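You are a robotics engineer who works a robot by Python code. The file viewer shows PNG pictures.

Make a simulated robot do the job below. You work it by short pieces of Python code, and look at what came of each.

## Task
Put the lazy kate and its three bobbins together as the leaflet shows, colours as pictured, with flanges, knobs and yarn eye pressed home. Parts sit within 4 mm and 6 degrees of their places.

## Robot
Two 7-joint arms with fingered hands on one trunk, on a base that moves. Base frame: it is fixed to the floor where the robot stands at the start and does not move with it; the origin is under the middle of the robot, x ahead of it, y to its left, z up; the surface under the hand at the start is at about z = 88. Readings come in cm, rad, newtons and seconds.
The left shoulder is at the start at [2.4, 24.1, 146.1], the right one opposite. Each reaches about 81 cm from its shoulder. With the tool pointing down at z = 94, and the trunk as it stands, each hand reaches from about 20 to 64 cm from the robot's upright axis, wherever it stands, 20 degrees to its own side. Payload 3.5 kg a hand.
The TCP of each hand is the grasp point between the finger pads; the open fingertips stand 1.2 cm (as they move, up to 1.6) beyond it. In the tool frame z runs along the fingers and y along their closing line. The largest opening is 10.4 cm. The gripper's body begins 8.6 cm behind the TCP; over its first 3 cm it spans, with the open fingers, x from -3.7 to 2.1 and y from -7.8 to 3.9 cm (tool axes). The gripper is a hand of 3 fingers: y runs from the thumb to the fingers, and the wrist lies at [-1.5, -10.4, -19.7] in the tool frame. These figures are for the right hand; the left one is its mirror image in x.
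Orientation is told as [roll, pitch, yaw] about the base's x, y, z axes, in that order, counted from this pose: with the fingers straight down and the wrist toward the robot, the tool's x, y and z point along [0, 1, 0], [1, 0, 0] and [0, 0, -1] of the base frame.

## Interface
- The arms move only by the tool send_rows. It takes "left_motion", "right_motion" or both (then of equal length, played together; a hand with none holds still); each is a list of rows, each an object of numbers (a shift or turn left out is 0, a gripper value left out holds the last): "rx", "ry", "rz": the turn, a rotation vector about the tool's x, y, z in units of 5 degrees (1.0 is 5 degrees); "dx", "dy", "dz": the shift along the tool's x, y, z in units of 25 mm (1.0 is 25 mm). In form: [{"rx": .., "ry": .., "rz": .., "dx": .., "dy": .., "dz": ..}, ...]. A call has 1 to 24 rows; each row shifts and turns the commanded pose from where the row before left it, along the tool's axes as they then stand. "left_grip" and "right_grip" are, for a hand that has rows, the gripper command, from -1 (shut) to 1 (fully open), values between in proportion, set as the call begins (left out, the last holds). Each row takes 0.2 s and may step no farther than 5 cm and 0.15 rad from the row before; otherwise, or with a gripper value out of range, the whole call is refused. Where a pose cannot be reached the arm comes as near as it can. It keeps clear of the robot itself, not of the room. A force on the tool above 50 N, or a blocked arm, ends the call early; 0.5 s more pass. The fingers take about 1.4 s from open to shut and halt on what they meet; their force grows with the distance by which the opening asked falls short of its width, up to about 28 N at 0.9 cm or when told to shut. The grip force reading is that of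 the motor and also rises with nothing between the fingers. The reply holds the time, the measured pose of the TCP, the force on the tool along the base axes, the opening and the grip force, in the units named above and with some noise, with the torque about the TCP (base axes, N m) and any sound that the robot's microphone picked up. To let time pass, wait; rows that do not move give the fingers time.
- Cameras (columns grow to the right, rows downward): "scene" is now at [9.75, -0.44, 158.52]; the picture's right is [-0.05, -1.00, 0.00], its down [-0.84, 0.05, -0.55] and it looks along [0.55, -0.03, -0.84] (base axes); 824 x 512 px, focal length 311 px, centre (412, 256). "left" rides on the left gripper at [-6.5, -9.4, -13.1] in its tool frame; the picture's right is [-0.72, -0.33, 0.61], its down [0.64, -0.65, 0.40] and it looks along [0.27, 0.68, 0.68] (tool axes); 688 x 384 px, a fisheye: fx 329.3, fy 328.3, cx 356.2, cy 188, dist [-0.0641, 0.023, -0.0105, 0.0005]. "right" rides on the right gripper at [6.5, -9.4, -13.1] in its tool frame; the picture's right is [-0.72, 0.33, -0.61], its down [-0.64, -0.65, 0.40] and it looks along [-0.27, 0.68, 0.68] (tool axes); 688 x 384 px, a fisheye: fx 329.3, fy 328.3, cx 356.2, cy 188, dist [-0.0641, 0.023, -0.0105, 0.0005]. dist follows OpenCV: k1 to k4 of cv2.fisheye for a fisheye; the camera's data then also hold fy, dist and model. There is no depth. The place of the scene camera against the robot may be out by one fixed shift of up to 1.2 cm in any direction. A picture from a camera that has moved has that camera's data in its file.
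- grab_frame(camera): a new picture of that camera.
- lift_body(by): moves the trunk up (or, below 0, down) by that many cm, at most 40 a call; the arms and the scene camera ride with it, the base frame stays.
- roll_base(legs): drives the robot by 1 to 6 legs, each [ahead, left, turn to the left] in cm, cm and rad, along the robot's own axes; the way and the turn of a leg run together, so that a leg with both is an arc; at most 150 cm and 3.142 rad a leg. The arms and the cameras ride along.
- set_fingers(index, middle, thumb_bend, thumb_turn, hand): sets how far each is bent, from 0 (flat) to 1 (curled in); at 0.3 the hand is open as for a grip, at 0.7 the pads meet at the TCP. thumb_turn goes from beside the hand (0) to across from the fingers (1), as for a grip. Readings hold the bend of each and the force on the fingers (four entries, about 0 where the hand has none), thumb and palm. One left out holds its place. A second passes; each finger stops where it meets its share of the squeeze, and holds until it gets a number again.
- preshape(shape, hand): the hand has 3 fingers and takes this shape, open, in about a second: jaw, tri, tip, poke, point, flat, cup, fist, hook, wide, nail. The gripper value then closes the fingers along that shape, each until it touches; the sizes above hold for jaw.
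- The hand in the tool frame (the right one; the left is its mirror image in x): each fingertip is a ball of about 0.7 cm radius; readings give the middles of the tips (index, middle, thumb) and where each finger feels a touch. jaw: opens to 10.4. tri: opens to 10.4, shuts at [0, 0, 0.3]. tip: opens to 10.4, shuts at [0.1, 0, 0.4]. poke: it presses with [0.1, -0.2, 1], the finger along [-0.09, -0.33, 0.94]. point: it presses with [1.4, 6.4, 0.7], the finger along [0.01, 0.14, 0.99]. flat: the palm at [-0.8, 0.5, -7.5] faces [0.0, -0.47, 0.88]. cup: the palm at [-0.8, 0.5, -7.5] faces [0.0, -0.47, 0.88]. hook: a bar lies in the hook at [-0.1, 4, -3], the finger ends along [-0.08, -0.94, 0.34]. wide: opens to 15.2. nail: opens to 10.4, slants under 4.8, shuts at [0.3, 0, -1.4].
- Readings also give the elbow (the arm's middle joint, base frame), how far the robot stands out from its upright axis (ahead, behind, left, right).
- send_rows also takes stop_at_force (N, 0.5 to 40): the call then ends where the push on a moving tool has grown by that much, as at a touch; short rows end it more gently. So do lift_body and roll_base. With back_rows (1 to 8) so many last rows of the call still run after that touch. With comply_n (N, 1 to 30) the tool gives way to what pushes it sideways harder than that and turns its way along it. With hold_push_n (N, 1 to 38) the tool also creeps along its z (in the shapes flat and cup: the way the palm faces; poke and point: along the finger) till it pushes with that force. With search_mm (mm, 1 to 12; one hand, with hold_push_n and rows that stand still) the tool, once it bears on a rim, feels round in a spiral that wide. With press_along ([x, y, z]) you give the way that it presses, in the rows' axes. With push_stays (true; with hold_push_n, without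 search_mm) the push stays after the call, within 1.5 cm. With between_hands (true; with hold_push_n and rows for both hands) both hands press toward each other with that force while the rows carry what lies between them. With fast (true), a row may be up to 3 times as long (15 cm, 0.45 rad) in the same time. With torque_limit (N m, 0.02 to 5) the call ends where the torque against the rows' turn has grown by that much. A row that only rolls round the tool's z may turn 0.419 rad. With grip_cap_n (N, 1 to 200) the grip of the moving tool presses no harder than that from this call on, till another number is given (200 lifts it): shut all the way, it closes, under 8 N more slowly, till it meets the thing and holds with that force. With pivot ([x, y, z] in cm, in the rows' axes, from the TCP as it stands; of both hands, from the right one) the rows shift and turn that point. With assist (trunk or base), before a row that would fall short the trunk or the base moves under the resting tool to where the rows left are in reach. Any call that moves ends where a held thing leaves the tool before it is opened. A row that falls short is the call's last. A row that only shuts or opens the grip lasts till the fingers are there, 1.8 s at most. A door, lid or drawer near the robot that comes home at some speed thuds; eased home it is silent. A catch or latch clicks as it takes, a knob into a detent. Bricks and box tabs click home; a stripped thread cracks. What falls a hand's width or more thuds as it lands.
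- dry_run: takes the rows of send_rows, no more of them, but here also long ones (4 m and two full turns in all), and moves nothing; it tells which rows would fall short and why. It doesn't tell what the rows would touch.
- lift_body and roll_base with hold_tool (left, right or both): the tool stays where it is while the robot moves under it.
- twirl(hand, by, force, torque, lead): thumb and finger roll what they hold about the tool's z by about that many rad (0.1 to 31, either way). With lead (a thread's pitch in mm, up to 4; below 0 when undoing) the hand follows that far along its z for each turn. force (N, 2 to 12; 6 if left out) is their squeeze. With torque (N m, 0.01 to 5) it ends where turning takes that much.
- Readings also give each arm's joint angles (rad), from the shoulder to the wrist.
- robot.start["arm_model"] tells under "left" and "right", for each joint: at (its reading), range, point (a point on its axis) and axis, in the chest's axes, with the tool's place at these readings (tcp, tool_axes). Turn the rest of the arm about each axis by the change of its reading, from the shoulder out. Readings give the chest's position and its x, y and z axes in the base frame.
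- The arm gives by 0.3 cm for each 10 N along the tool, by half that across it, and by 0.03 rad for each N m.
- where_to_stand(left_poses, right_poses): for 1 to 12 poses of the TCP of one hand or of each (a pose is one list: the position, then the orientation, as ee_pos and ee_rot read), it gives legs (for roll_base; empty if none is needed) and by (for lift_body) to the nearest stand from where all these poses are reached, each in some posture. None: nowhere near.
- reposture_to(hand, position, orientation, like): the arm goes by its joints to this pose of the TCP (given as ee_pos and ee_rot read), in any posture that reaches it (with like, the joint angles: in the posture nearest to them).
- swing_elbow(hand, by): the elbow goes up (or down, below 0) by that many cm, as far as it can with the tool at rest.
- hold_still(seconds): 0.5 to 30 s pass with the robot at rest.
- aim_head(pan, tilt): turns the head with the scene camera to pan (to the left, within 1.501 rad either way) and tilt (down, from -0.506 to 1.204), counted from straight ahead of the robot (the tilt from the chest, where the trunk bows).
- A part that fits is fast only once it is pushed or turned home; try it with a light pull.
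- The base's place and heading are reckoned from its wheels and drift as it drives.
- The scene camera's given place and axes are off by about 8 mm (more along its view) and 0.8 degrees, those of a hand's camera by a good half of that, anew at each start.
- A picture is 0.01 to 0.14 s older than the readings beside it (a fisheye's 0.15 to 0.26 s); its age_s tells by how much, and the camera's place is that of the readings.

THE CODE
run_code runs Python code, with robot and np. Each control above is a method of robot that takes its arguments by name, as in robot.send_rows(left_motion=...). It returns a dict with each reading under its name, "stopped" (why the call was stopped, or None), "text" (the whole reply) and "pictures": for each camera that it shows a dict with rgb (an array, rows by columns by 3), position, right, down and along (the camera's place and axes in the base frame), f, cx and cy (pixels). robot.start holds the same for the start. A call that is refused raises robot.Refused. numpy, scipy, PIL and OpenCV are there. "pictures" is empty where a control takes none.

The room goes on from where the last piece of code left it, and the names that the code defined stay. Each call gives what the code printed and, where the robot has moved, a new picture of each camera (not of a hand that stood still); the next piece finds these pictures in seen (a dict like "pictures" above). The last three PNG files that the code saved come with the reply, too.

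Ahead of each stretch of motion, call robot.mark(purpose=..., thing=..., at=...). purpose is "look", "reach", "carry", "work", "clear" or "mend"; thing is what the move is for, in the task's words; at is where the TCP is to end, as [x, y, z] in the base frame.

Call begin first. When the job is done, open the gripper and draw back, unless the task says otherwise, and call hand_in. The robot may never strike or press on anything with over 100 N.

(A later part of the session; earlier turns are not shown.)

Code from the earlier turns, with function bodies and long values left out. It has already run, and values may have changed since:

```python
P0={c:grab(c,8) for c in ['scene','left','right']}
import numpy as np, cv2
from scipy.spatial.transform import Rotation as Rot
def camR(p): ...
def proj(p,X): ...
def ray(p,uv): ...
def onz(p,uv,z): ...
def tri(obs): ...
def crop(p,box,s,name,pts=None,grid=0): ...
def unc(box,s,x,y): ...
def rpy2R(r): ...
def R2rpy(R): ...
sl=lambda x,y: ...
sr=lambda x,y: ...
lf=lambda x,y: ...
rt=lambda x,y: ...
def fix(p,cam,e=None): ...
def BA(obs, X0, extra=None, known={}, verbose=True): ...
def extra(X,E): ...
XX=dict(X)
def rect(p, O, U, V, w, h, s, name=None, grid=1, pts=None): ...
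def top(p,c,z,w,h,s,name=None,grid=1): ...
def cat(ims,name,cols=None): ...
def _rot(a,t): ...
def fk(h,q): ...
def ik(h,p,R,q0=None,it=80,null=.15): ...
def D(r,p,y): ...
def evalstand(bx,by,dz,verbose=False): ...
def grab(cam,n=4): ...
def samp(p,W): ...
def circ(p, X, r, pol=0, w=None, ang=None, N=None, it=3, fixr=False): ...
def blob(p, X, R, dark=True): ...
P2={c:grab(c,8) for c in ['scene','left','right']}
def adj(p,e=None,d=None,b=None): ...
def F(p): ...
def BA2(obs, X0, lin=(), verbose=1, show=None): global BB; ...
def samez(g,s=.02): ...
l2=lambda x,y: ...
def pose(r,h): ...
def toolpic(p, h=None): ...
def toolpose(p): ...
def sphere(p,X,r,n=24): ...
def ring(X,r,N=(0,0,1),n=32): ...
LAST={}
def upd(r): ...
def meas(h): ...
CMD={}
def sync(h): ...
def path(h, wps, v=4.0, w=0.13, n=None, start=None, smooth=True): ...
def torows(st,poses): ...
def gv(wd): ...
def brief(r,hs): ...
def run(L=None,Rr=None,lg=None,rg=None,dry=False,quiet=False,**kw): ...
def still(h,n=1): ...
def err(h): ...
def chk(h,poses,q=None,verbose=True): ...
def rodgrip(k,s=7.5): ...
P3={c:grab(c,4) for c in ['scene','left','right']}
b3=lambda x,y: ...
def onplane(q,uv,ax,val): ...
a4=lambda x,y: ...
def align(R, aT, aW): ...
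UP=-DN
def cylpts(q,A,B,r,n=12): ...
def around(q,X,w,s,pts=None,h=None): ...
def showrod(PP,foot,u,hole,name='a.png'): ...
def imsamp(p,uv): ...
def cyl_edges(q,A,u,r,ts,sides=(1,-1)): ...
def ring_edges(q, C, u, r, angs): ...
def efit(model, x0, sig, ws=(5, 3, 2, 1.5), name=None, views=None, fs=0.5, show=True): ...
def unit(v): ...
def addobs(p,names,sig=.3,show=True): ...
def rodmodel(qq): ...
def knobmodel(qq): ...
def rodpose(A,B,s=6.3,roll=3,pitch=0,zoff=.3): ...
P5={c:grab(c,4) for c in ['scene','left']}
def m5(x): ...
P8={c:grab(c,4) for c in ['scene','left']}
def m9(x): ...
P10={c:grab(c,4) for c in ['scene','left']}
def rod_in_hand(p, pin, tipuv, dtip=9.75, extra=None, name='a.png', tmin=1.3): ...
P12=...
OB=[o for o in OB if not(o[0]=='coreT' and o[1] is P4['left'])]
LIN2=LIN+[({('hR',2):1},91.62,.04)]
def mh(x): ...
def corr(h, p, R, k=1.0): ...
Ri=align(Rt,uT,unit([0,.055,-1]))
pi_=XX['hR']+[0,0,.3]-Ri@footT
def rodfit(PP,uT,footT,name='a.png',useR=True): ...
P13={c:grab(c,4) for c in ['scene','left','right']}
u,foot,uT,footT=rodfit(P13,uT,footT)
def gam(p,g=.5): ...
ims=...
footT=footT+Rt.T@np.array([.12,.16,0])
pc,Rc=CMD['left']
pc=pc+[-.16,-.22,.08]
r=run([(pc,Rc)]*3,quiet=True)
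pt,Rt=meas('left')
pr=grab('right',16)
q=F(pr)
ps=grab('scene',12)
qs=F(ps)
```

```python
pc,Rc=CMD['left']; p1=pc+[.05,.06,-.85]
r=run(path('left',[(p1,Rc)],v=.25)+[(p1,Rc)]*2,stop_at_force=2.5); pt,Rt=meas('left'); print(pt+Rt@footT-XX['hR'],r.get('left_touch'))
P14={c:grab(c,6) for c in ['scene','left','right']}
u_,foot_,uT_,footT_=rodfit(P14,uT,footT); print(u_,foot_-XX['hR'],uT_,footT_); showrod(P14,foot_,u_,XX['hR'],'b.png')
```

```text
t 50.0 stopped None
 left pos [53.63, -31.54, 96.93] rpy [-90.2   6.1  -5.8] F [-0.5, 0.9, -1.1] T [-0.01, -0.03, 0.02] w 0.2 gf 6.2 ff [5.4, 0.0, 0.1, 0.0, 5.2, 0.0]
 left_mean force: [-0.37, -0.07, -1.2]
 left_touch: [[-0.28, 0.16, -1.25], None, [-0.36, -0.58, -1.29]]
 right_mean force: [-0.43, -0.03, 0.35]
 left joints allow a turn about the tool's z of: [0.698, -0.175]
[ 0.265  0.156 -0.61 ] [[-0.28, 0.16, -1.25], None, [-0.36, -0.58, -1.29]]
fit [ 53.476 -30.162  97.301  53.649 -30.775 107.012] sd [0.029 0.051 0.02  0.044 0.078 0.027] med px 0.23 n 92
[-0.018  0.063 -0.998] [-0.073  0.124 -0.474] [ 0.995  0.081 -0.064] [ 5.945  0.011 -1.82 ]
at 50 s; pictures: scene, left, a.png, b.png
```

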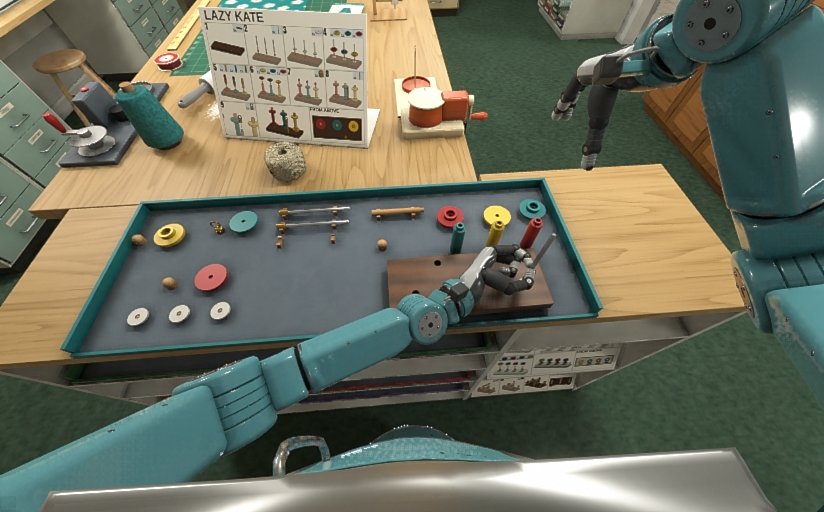

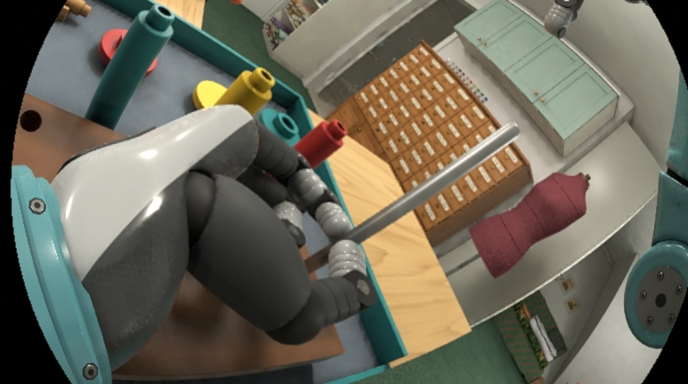

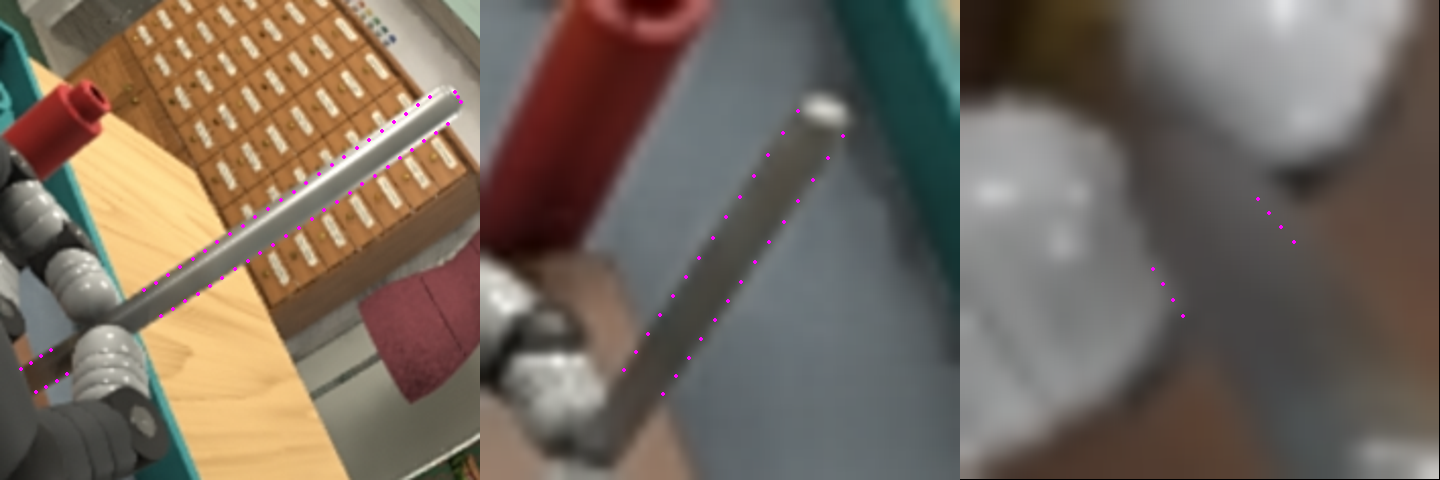

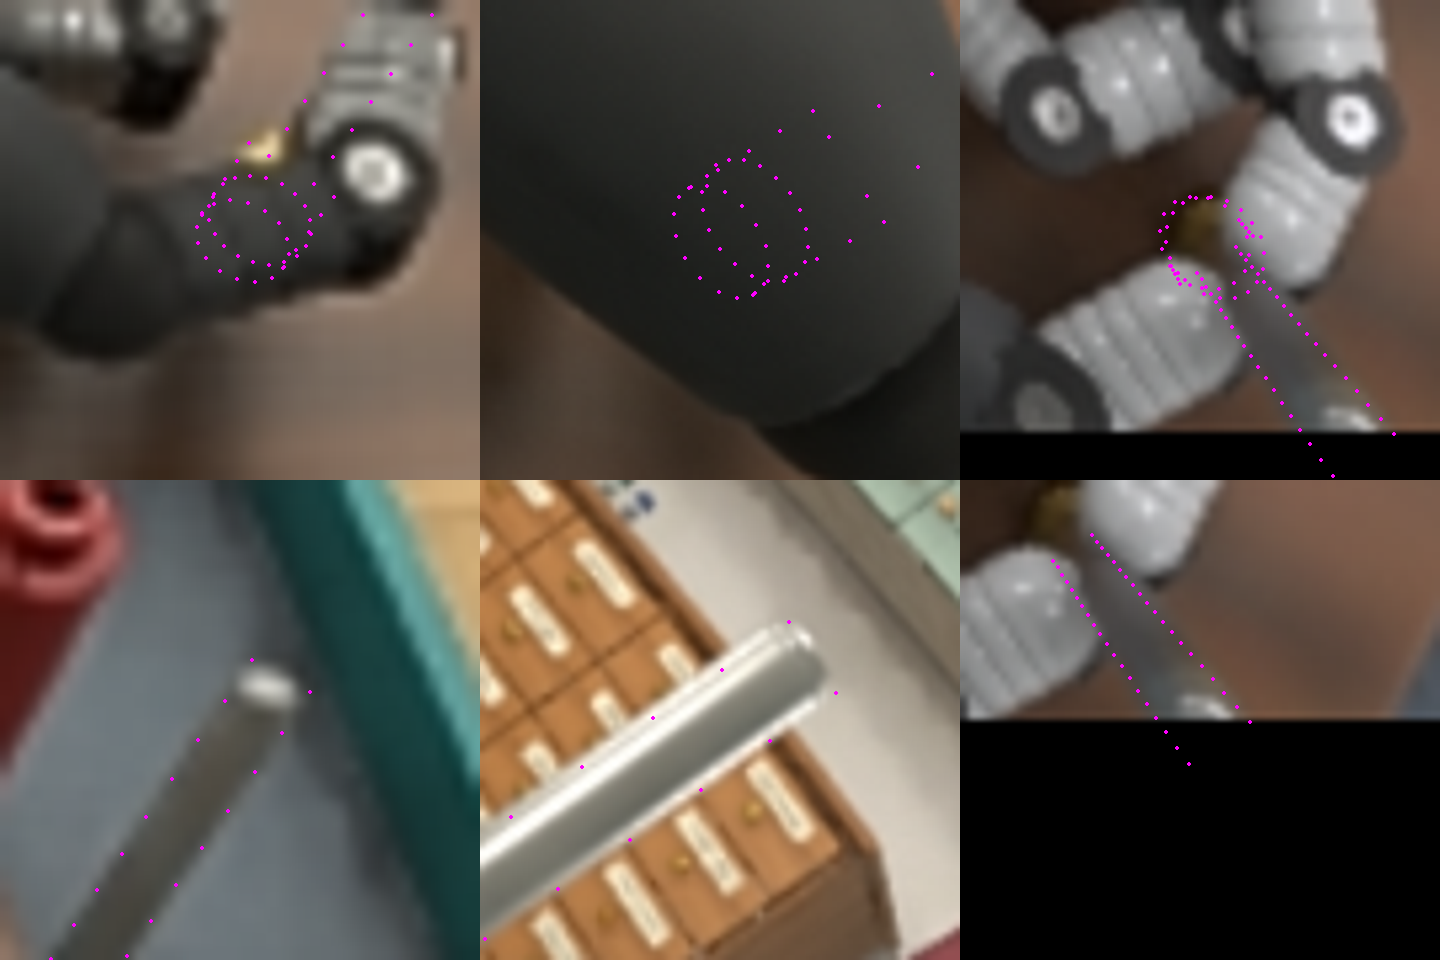

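```python
pc,Rc=CMD['left']; pinT=np.array([-.28,-.15,-1.28]); pinW=pc+Rc@pinT
L=[]
for k,f in enumerate(np.linspace(0,1,7)[1:]):
    Rk=_rot([1,0,0],np.radians(12*f))@Rc; L.append((pinW+np.array([-.05,.24,0])*min(1,2*f)+[0,0,-1.35*f]-Rk@pinT,Rk))
r=run(L+[L[-1]],stop_at_force=2.5); print(r.get('left_touch'))
P15={c:grab(c,6) for c in ['scene','left','right']}
qs,ql,qr=[F(P15[c]) for c in ['scene','left','right']]
pts=lambda q:np.vstack([cylpts(q,XX['hR'],XX['hR']+[0,0,13.9],.35,15),proj(q,ring(XX['hR'],.71))])
cat([around(qs,XX['hR']+[0,0,7],36,7,pts(qs)),around(ql,XX['hR']+[0,0,8],150,1.68,pts(ql)),around(qr,XX['hR']+[0,0,5],36,7,pts(qr))],'a.png')
```

```text
t 52.1 stopped None
 left pos [53.63, -31.38, 95.4] rpy [-78.4   7.4  -4.4] F [0.4, -0.9, 0.3] T [-0.04, -0.03, -0.02] w 0.18 gf 6.1 ff [8.8, 0.1, 0.0, 0.0, 6.4, 0.0]
 left_touch: [[-0.14, 0.14, -1.03], None, [-0.34, -0.54, -1.28]]
 left joints allow a turn about the tool's z of: [0.0, -0.349]
[[-0.14, 0.14, -1.03], None, [-0.34, -0.54, -1.28]]
at 52 s; pictures: scene, left, a.png
```

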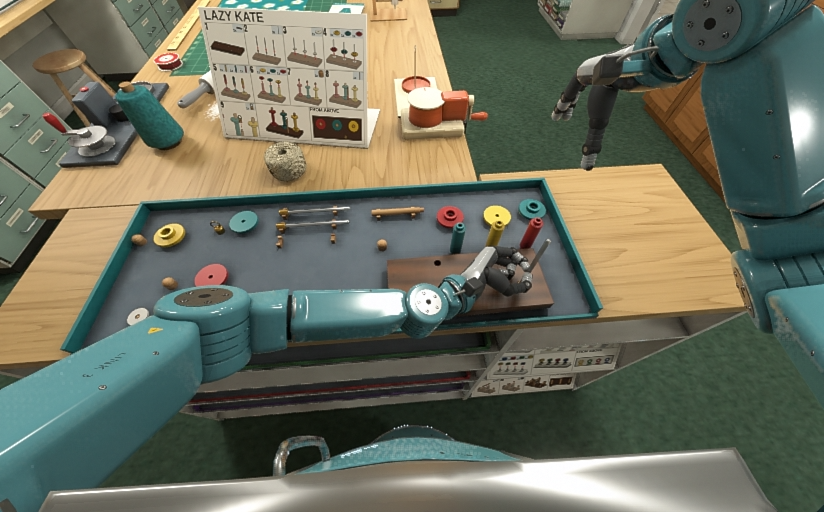

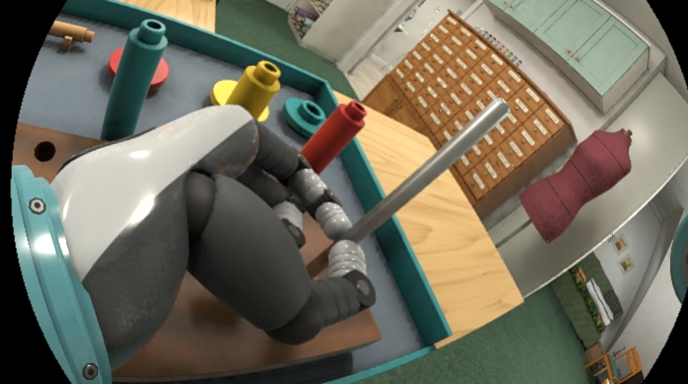

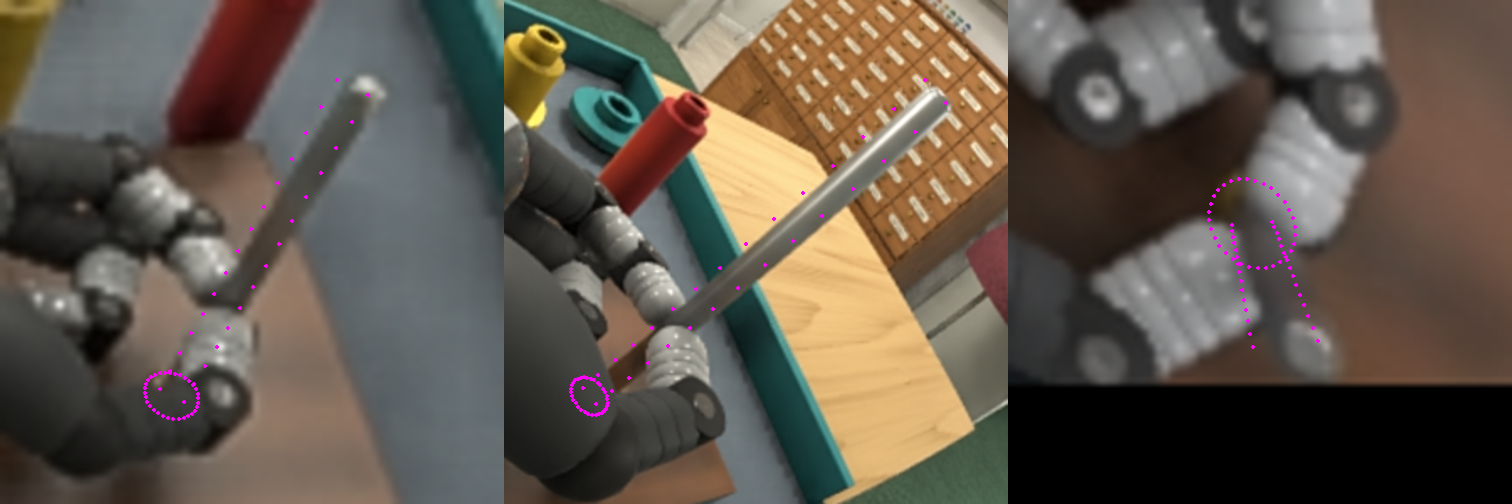

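```python
def toolobs(name,p,XT,uv,sig,s3=.03):
    pt,Rt=toolpose(p); W=pt+Rt@np.array(XT,float); XX[name]=W.copy()
    OB.append((name,p,np.array(uv,float),sig)); LIN2.extend([({(name,a):1},W[a],s3) for a in range(3)])
toolobs('k1',P12['left'],[-.265,-.125,-1.22],proj(F(P12['left']),[53.063,-30.049,99.12]),.7)
toolobs('k2',P10['left'],[-.29,1.66,-1.46],unc((200,80),3.5,450,470),1.2)
toolobs('k3',P10['left'],[-.27,-1.7,-1.47],unc((200,80),3.5,526,665),1.2)
for P in (P13,P14,P15): OB+=addobs(P['left'],['hP','coreT','coreY','coreR'],.4,show=False)
OB+=addobs(P15['left'],['botT'],.6)
BA2(OB,XX,LIN2,1,show=['rod2tip','rod2br','rod3tip','rod3br','hR','hM','hL','coreT','k1','k2','k3'])
# rods 2, 3 from several views
def restrod(k,views):
    A=XX['rod%dbr'%k]; B=XX['rod%dtip'%k]; A=A+unit(A-B)
    def m(x):
        A=x[:3]; u=unit(x[3:6]-A); out=[]
        for q,t0,t1,ends in views:
            out.append((q,*cyl_edges(q,A,u,.35,np.linspace(t0,t1,14))))
            if 't' in ends: out.append((q,*ring_edges(q,x[3:6],u,.25,[150,180,210])))
            if 'f' in ends: out.append((q,*ring_edges(q,A,u,.63,[-30,-15,0,15,30])))
        return out
    x=efit(m,np.r_[A,B],[.3]*6,ws=(3,2,1.5),name='r%d.png'%k); return x[:3],x[3:]
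vw=[(F(P3['left']),8,15.3,'t'),(F(P8['left']),2.6,11,'f'),(F(P2['scene']),2.6,15,''),(F(P0['right']),2.6,11.5,'tf'),(F(P5['left']),11,15.3,'t'),(F(P2['left']),2.6,5,'f')]
RODS={k:restrod(k,vw) for k in (2,3)}
cat([top(F(P3['left']),[76,8],z,10,8,60) for z in (91.3,91.8)]+[top(F(P2['scene']),[76,8],z,10,8,60) for z in (91.3,91.8)],'a.png',2)
```

```text
bad coreR (array([ 63.509, -33.606,  98.149]), np.float64(0.40123163034602066), 0.05097566258334707, 48)
bad botT (array([ 73.535, -37.195,  91.18 ]), np.float64(0.9082113460459662), 0.052155488856048815, 48)
scene [ 0.232 -1.184 -1.59 ] [ 0.467 -0.473  0.091] sd [0.11 0.14 0.09] [0.12 0.09 0.06]
left [ 0.239 -0.03   0.53 ] [-0.576  0.577 -0.491] sd [0.04 0.05 0.05] [0.08 0.09 0.06]
right [ 0.287 -0.095 -0.569] [ 0.195  0.029 -0.284] sd [0.1  0.1  0.08] [0.13 0.13 0.1 ]
base [0.09  0.142 0.003] pic noise [0.3 0.2 0.5 0.2 0.5 0.1 0.5 0.8 0.6 1.1 0.2 0.8 0.6 0.2 0.2 0.6 0.7 0.1 0.5 0.7 0.9 0.4]
hL [ 52.04 -10.15  91.62] sd [0.06 0.04 0.04] px 0.1
hM [ 52.84 -20.08  91.63] sd [0.06 0.05 0.04] px 0.1
hR [ 53.64 -30.    91.63] sd [0.06 0.06 0.04] px 0.1
coreT [ 62.88 -18.72  98.16] sd [0.07 0.04 0.04] px 0.3
rod2tip [71.    4.38 90.28] sd [0.11 0.07 0.08] px 0.6
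rod3tip [75.01  4.68 90.28] sd [0.13 0.08 0.08] px 0.7
rod2br [69.92 19.2  90.28] sd [0.13 0.11 0.08] px 0.5
rod3br [73.93 19.44 90.28] sd [0.14 0.11 0.08] px 0.7
k1 [ 53.28 -30.12  99.12] sd [0.03 0.03 0.03] px 0.5
k2 [59.46 16.57 93.71] sd [0.03 0.03 0.03] px 1.7
k3 [56.09 16.75 93.72] sd [0.03 0.03 0.03] px 1.2
fit [69.935 20.229 90.171 70.996  4.379 90.09 ] sd [0.041 0.028 0.035 0.053 0.021 0.045] med px 0.36 n 183
fit [73.876 20.475 90.182 75.112  4.662 90.107] sd [0.055 0.031 0.042 0.089 0.044 0.062] med px 0.39 n 177
at 52 s; pictures: r2.png, r3.png, a.png
```

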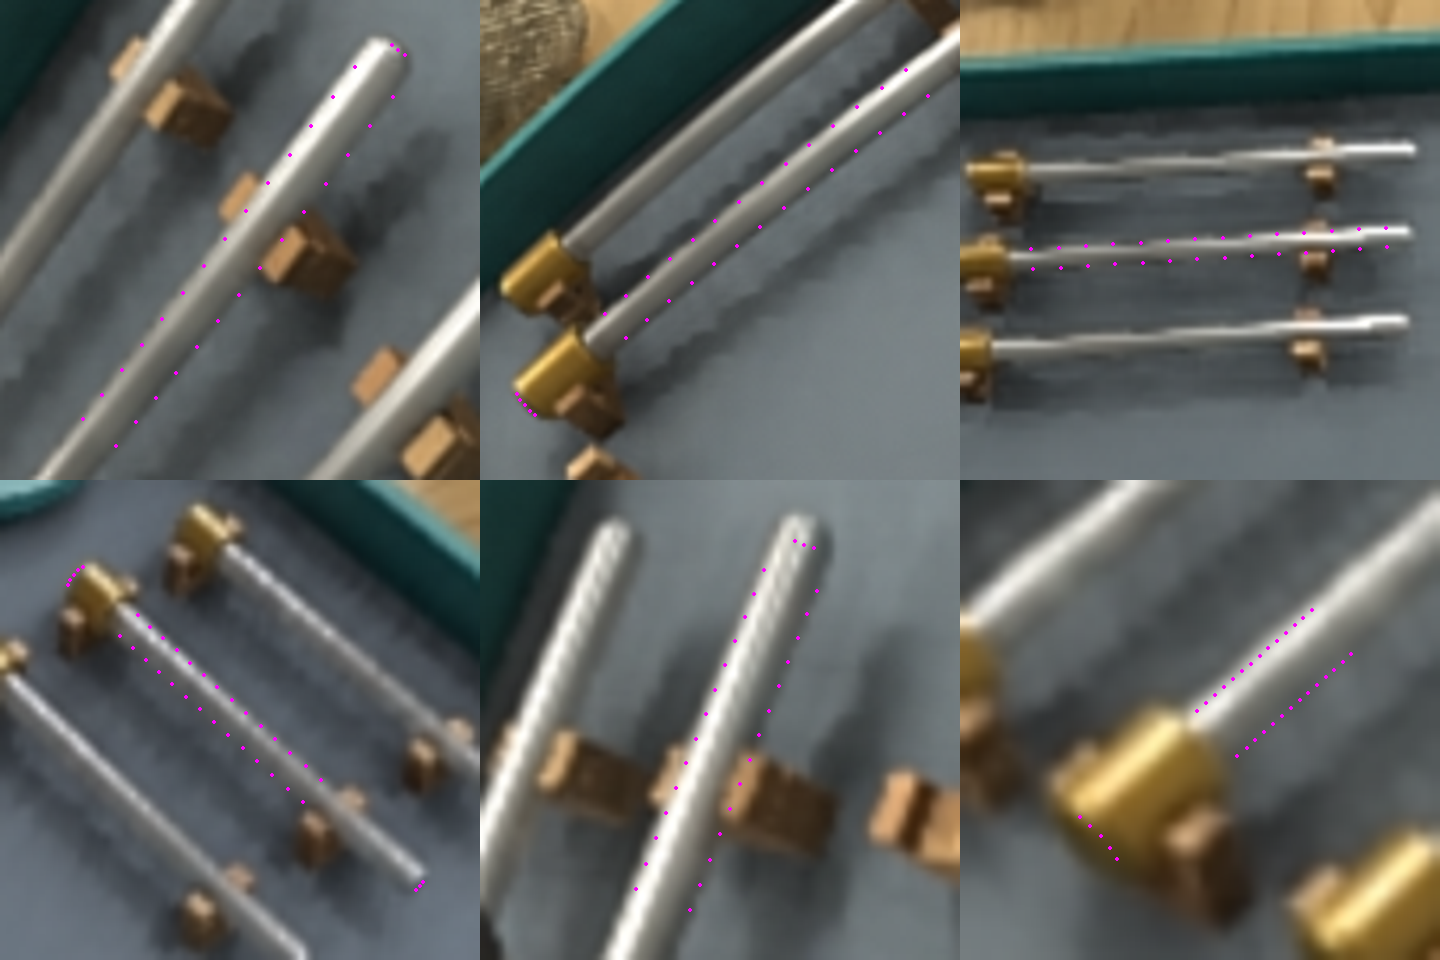

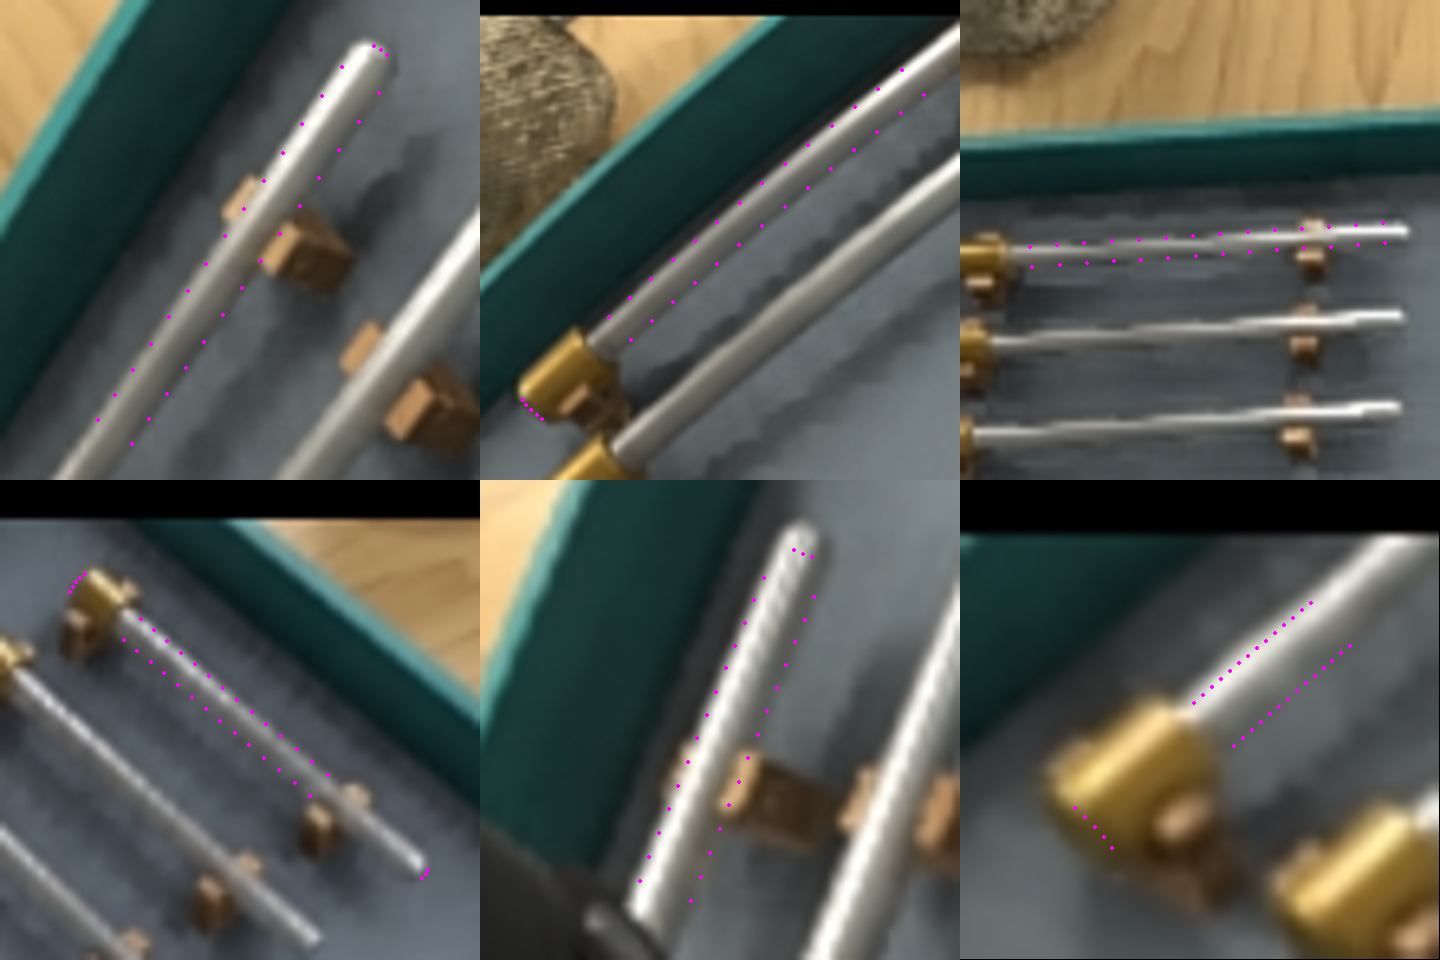

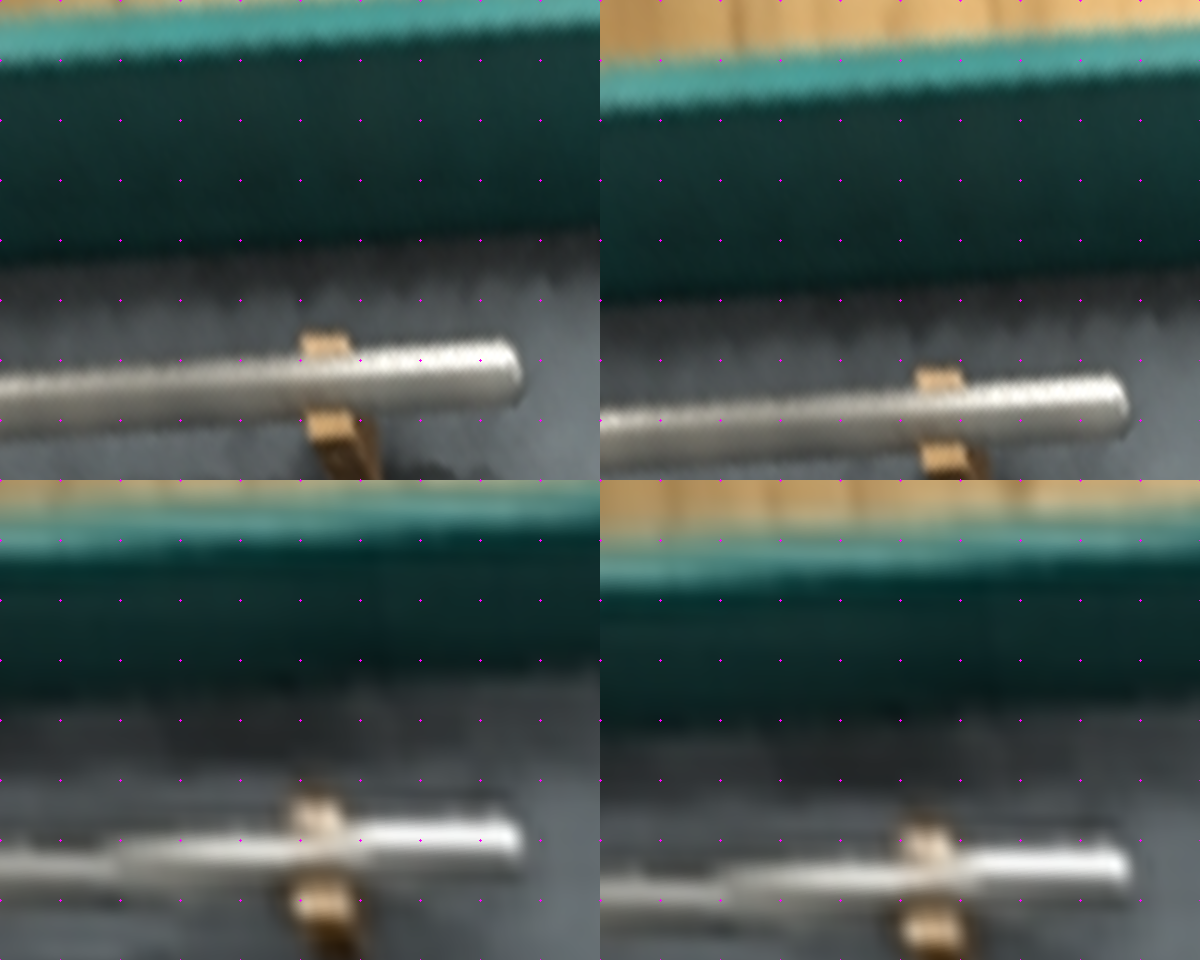

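```python
PIN=np.array([-.28,-.08,-1.35])
def nailpose(A,B,s=6.15,roll=10,pitch=-12,pin=PIN):
    u=unit(A-B); yv=unit(np.cross(u,UP)); zv=np.cross(u,yv); R=np.array([u,yv,zv]).T
    R=_rot(u,np.radians(pitch))@R; R=_rot(R[:,1],np.radians(roll))@R
    return A-u*s-R@pin,R
A,B=[v.copy() for v in RODS[2]]; A[2]=B[2]=90.17
tcp,Rg=nailpose(A,B); print(tcp,np.degrees(R2rpy(Rg)))
p0,Q0=CMD['left']
robot.mark(purpose='clear',thing='first rod',at=list(p0-3.5*Q0[:,2]))
r=run(still('left',1),lg=gv(1.9),quiet=True); print(r['left_fingertips'],r.get('left_touch'))
L=path('left',[(p0-2.5*Q0[:,2]+[0,0,.2],Q0)],v=1.3)
r=run(L,quiet=True)
robot.mark(purpose='reach',thing='second rod',at=list(tcp))
L=path('left',[([54,-17,100],D(-62,3,-4)),([62,3,99],D(-15,-6,0)),(tcp+[0,0,2.6],Rg)],v=4.2,w=.135); L+=[L[-1]]
d=run(L,dry=True)
if 'every row' in d['text']: r=run(L); print(err('left'),r['left_fingertips'])
Pa={c:grab(c,4) for c in ['scene','left','right']}
q=F(Pa['left']); crop(Pa['left'],(230,40,560,344),4,'a.png',np.vstack([cylpts(q,A,B,.35,30)]+[sphere(toolpic(Pa['left']),t,.7) for t in np.array(r['left_fingertips'])]))
qs,qr=F(Pa['scene']),F(Pa['right'])
cat([around(qs,XX['hR']+[0,0,7],36,7,pts(qs)),around(qr,XX['hR']+[0,0,5],36,7,pts(qr))],'b.png')
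```

```text
[70.656 14.625 88.934] [ 10.    -12.      3.832]
[[-0.18, 1.71, -1.33], [0.96, -0.4, -4.9], [-0.15, -1.81, -1.57]] None
dry 16 left hand would fall short: row 7, 8, 9, 10, 11, 12, 13, 14 (row 7: joint 3, 5 at its end (1 is at the shoulder); short by 2.0 cm and 0.105 rad; another posture of the arm reaches the last pose; with assist the robot looks for a place from which the rows are in reach)
left fingertips at the last pose, as now bent (base frame): [[72.1, 14.3, 93.1], [69.2, 14.6, 96.3], [68.6, 14.1, 92.6]]
at 54 s; pictures: scene, left, a.png, b.png
```

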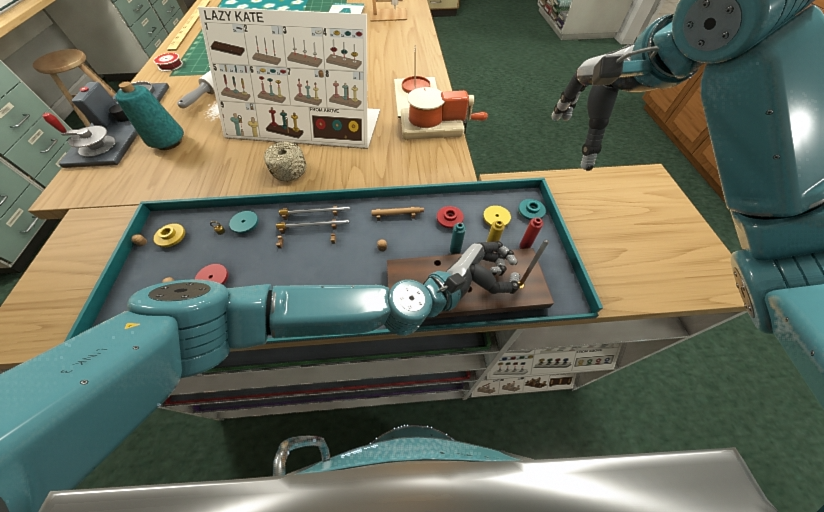

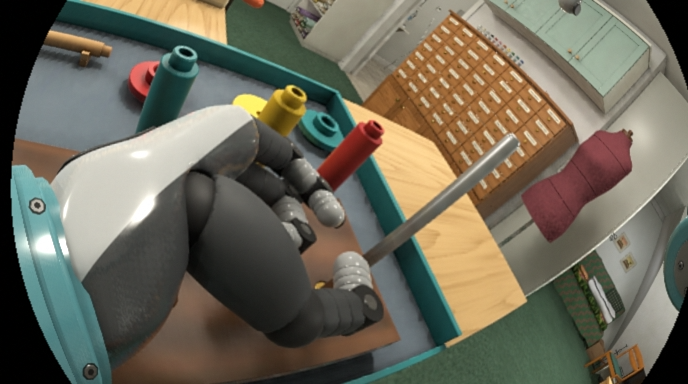

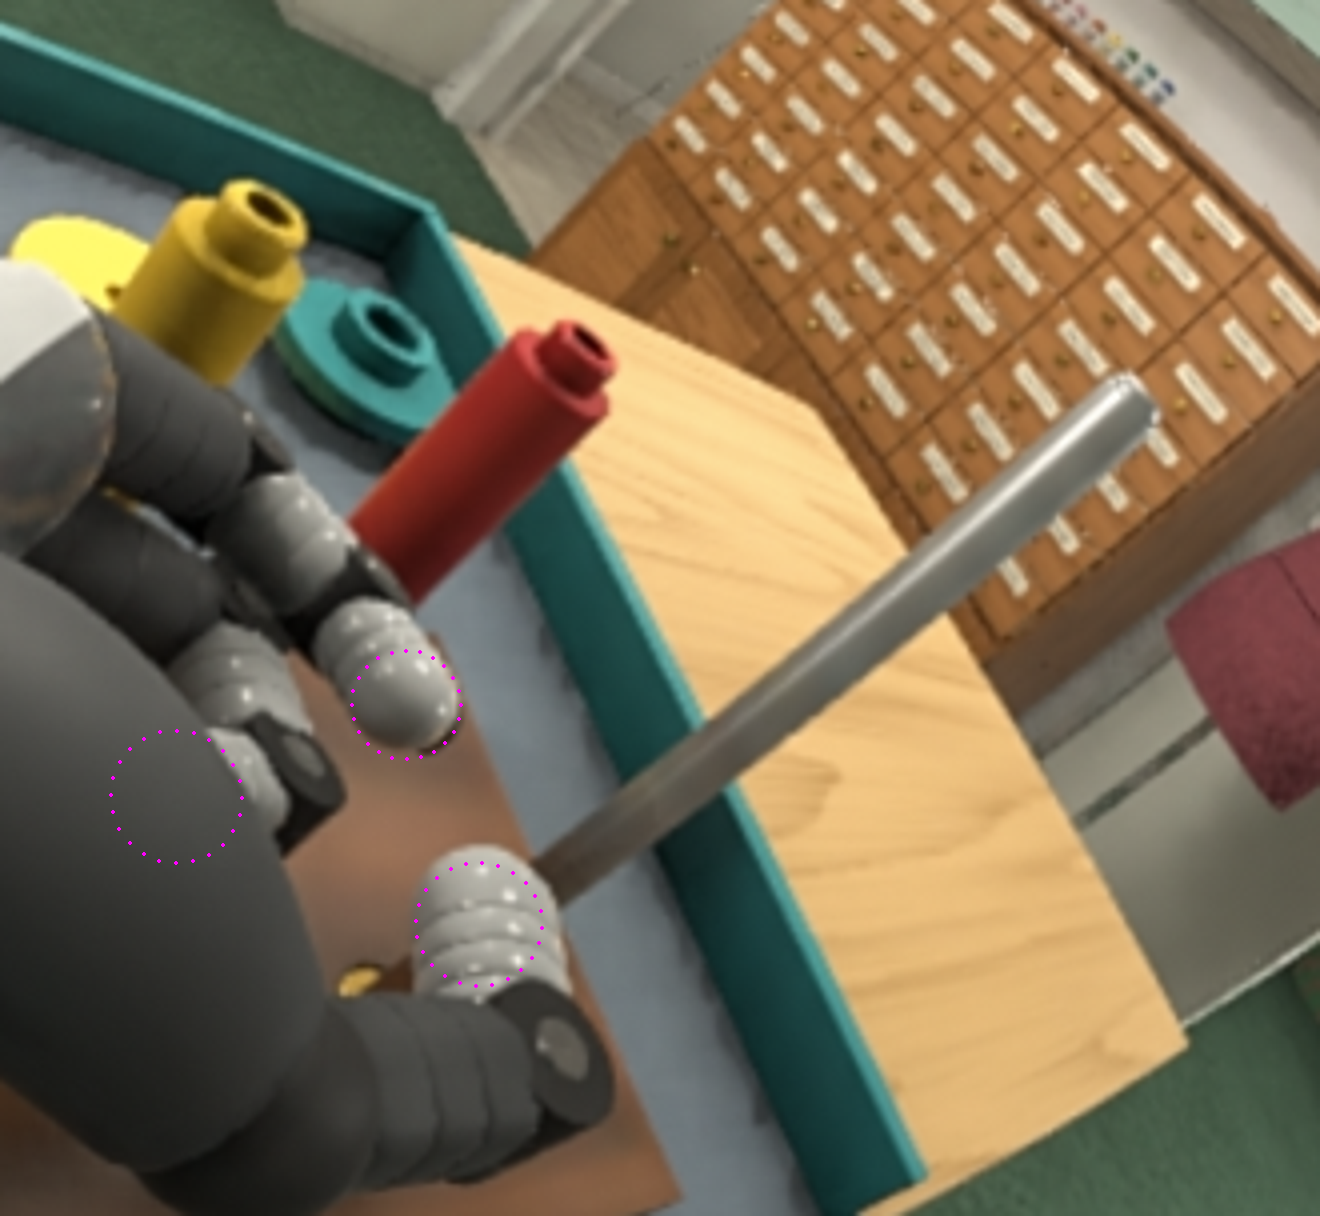

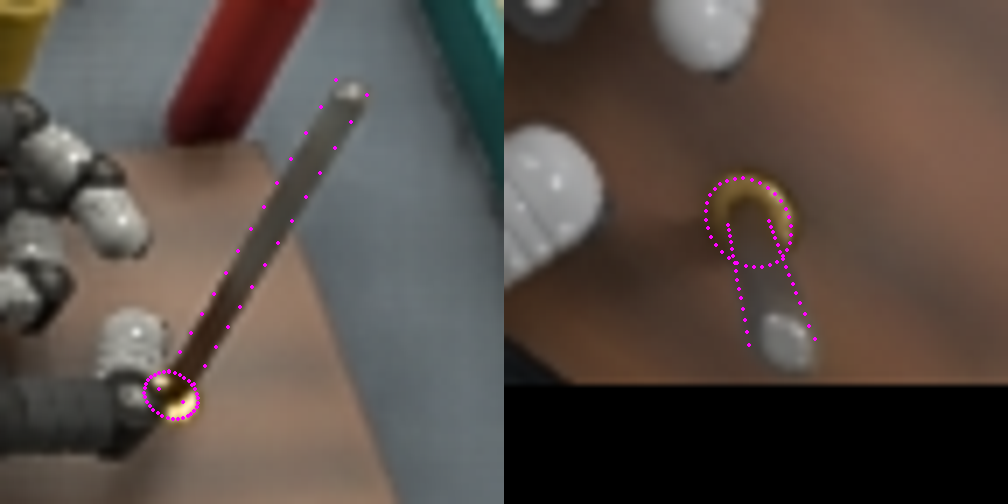

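```python
print(LAST['left_joint angles'],LAST['left_elbow'])
chk('left',L[::2])
print('good branch'); chk('left',L[::2],q=np.array([0.36,-0.01,-0.95,1.59,0.33,-0.33,1.37]))
```

```text
[0.932, 0.145, -1.71, 1.461, 2.424, 0.4, 0.11] [39.38, 17.28, 109.05]
[ 53.9 -26.7  97.1] [-76.   7.  -4.] err 0.00 mg 0.37 [ 1.08  0.2  -1.86  1.57  2.49  0.5   0.17] elbow [ 42.  19. 113.]
[ 54.  -19.2  99.8] [-65.   4.  -4.] err 0.00 mg 0.17 [ 1.44  0.35 -2.12  1.88  2.69  0.63  0.12] elbow [ 45.  24. 122.]
[ 54.6 -12.6 100. ] [-52.   1.  -3.] err 0.00 mg 0.01 [ 1.72  0.39 -2.34  2.04  2.86  0.69  0.05] elbow [ 45.  26. 129.]
[56.8 -6.5 99.7] [-38.  -1.  -1.] err 6.79 mg 0.00 [ 2.02  0.25 -2.57  2.1   2.86  0.71  0.15] elbow [ 45.  22. 138.]
[59.9 -0.7 99.3] [-24.  -4.  -0.] err 21.01 mg 0.00 [ 2.19  0.2  -2.57  2.14  2.86  0.71  0.02] elbow [ 43.  20. 143.]
[63.2  5.  98.5] [-11.  -7.   1.] err 32.48 mg 0.00 [ 2.26  0.19 -2.57  2.18  2.86  0.78 -0.21] elbow [ 42.  20. 145.]
[67.3 10.7 95. ] [  1. -10.   3.] err 25.09 mg 0.00 [ 1.93  0.42 -2.55  1.96  2.86  0.96 -0.9 ] elbow [ 44.  27. 135.]
[70.7 14.6 91.5] [ 10. -12.   4.] err 5.56 mg 0.00 [ 0.48  0.22 -0.41  1.59  2.86  1.16 -2.71] elbow [ 31.  21. 103.]
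good branch
[ 53.9 -26.7  97.1] [-76.   7.  -4.] err 0.00 mg 0.50 [ 0.42  0.1  -1.    1.57  0.46 -0.38  1.4 ] elbow [ 29.  16. 101.]
[ 54.  -19.2  99.8] [-65.   4.  -4.] err 0.00 mg 0.63 [ 0.45  0.3  -0.93  1.88  0.48 -0.65  1.38] elbow [ 29.  22. 102.]
[ 54.6 -12.6 100. ] [-52.   1.  -3.] err 0.00 mg 0.47 [ 0.49  0.45 -0.89  2.04  0.48 -0.87  1.34] elbow [ 29.  27. 104.]
[56.8 -6.5 99.7] [-38.  -1.  -1.] err 0.00 mg 0.42 [ 0.6   0.56 -0.89  2.09  0.48 -1.05  1.29] elbow [ 31.  29. 107.]
[59.9 -0.7 99.3] [-24.  -4.  -0.] err 0.00 mg 0.45 [ 0.72  0.63 -0.95  2.06  0.47 -1.17  1.22] elbow [ 33.  31. 110.]
[63.2  5.  98.5] [-11.  -7.   1.] err 0.00 mg 0.52 [ 0.83  0.68 -1.02  1.99  0.41 -1.25  1.14] elbow [ 34.  33. 112.]
[67.3 10.7 95. ] [  1. -10.   3.] err 0.00 mg 0.71 [ 0.85  0.66 -1.08  1.8   0.27 -1.23  1.07] elbow [ 35.  32. 112.]
[70.7 14.6 91.5] [ 10. -12.   4.] err 0.00 mg 0.84 [ 0.85  0.59 -1.1   1.58  0.13 -1.16  1.02] elbow [ 36.  30. 111.]
at 54 s; pictures: none, as the robot has not moved
```

```python
for yw in (-25,-35,-45):
    L=path('left',[([53,-20,101.5],D(-78,4,yw*.6)),([53,-12,104],D(-72,0,yw)),([56,-3,103],D(-45,-3,yw)),([64,7,99],D(-10,-8,yw*.35)),(tcp+[0,0,2.6],Rg)],v=4.2,w=.135); L+=[L[-1]]
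    print(yw); d=run(L,dry=True)
```

```text
-25
dry 19 every row is in reach
left fingertips at the last pose, as now bent (base frame): [[72.1, 14.3, 93.1], [69.2, 14.6, 96.2], [68.6, 14.1, 92.6]]
-35
dry 20 every row is in reach
left fingertips at the last pose, as now bent (base frame): [[72.1, 14.3, 93.1], [69.2, 14.6, 96.2], [68.6, 14.0, 92.6]]
-45
dry 22 every row is in reach
left fingertips at the last pose, as now bent (base frame): [[72.1, 14.3, 93.1], [69.2, 14.6, 96.2], [68.6, 14.1, 92.6]]
at 54 s; pictures: scene
```

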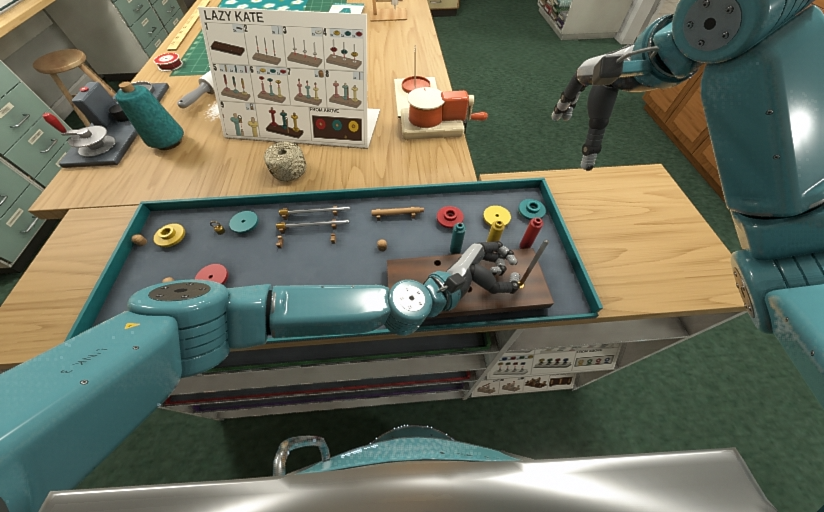

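```python
yw=-30
L=path('left',[([53,-20,101.5],D(-78,4,yw*.6)),([53,-12,104],D(-72,0,yw)),([56,-3,103],D(-45,-3,yw)),([64,7,99],D(-10,-8,yw*.35)),(tcp+[0,0,2.6],Rg)],v=4.2,w=.135); L+=[L[-1]]
d=run(L,dry=True)
if 'every row' in d['text']: r=run(L); print(err('left'),r['left_fingertips'],r['left_joint angles'])
Pa={c:grab(c,4) for c in ['scene','left']}
q=F(Pa['left']); crop(Pa['left'],(230,40,560,344),4,'a.png',np.vstack([cylpts(q,A,B,.35,30),cylpts(q,*RODS[3],.35,30)]+[sphere(toolpic(Pa['left']),t,.7) for t in np.array(r['left_fingertips'])]))
```

```text
dry 19 every row is in reach
left fingertips at the last pose, as now bent (base frame): [[72.1, 14.3, 93.1], [69.2, 14.6, 96.2], [68.6, 14.1, 92.6]]
t 58.4 stopped None
 left pos [70.64, 14.66, 91.53] rpy [  9.9 -12.3   3.7] F [0.4, 0.4, -0.1] T [-0.01, 0.02, -0.04] w 1.94 gf 0.1 ff [0.1, 0.1, 0.1, 0.0, 0.0, 0.0]
 left joints allow a turn about the tool's z of: [0.873, -1.92]
(array([-0.004, -0.025,  0.03 ]), array([-0.11, -0.2 , -0.2 ])) [[-0.18, 1.71, -1.33], [0.9, -0.41, -4.76], [-0.15, -1.81, -1.57]] [1.372, 0.628, -1.881, 1.587, 0.326, -1.051, 1.532]
at 58 s; pictures: scene, left, a.png
```

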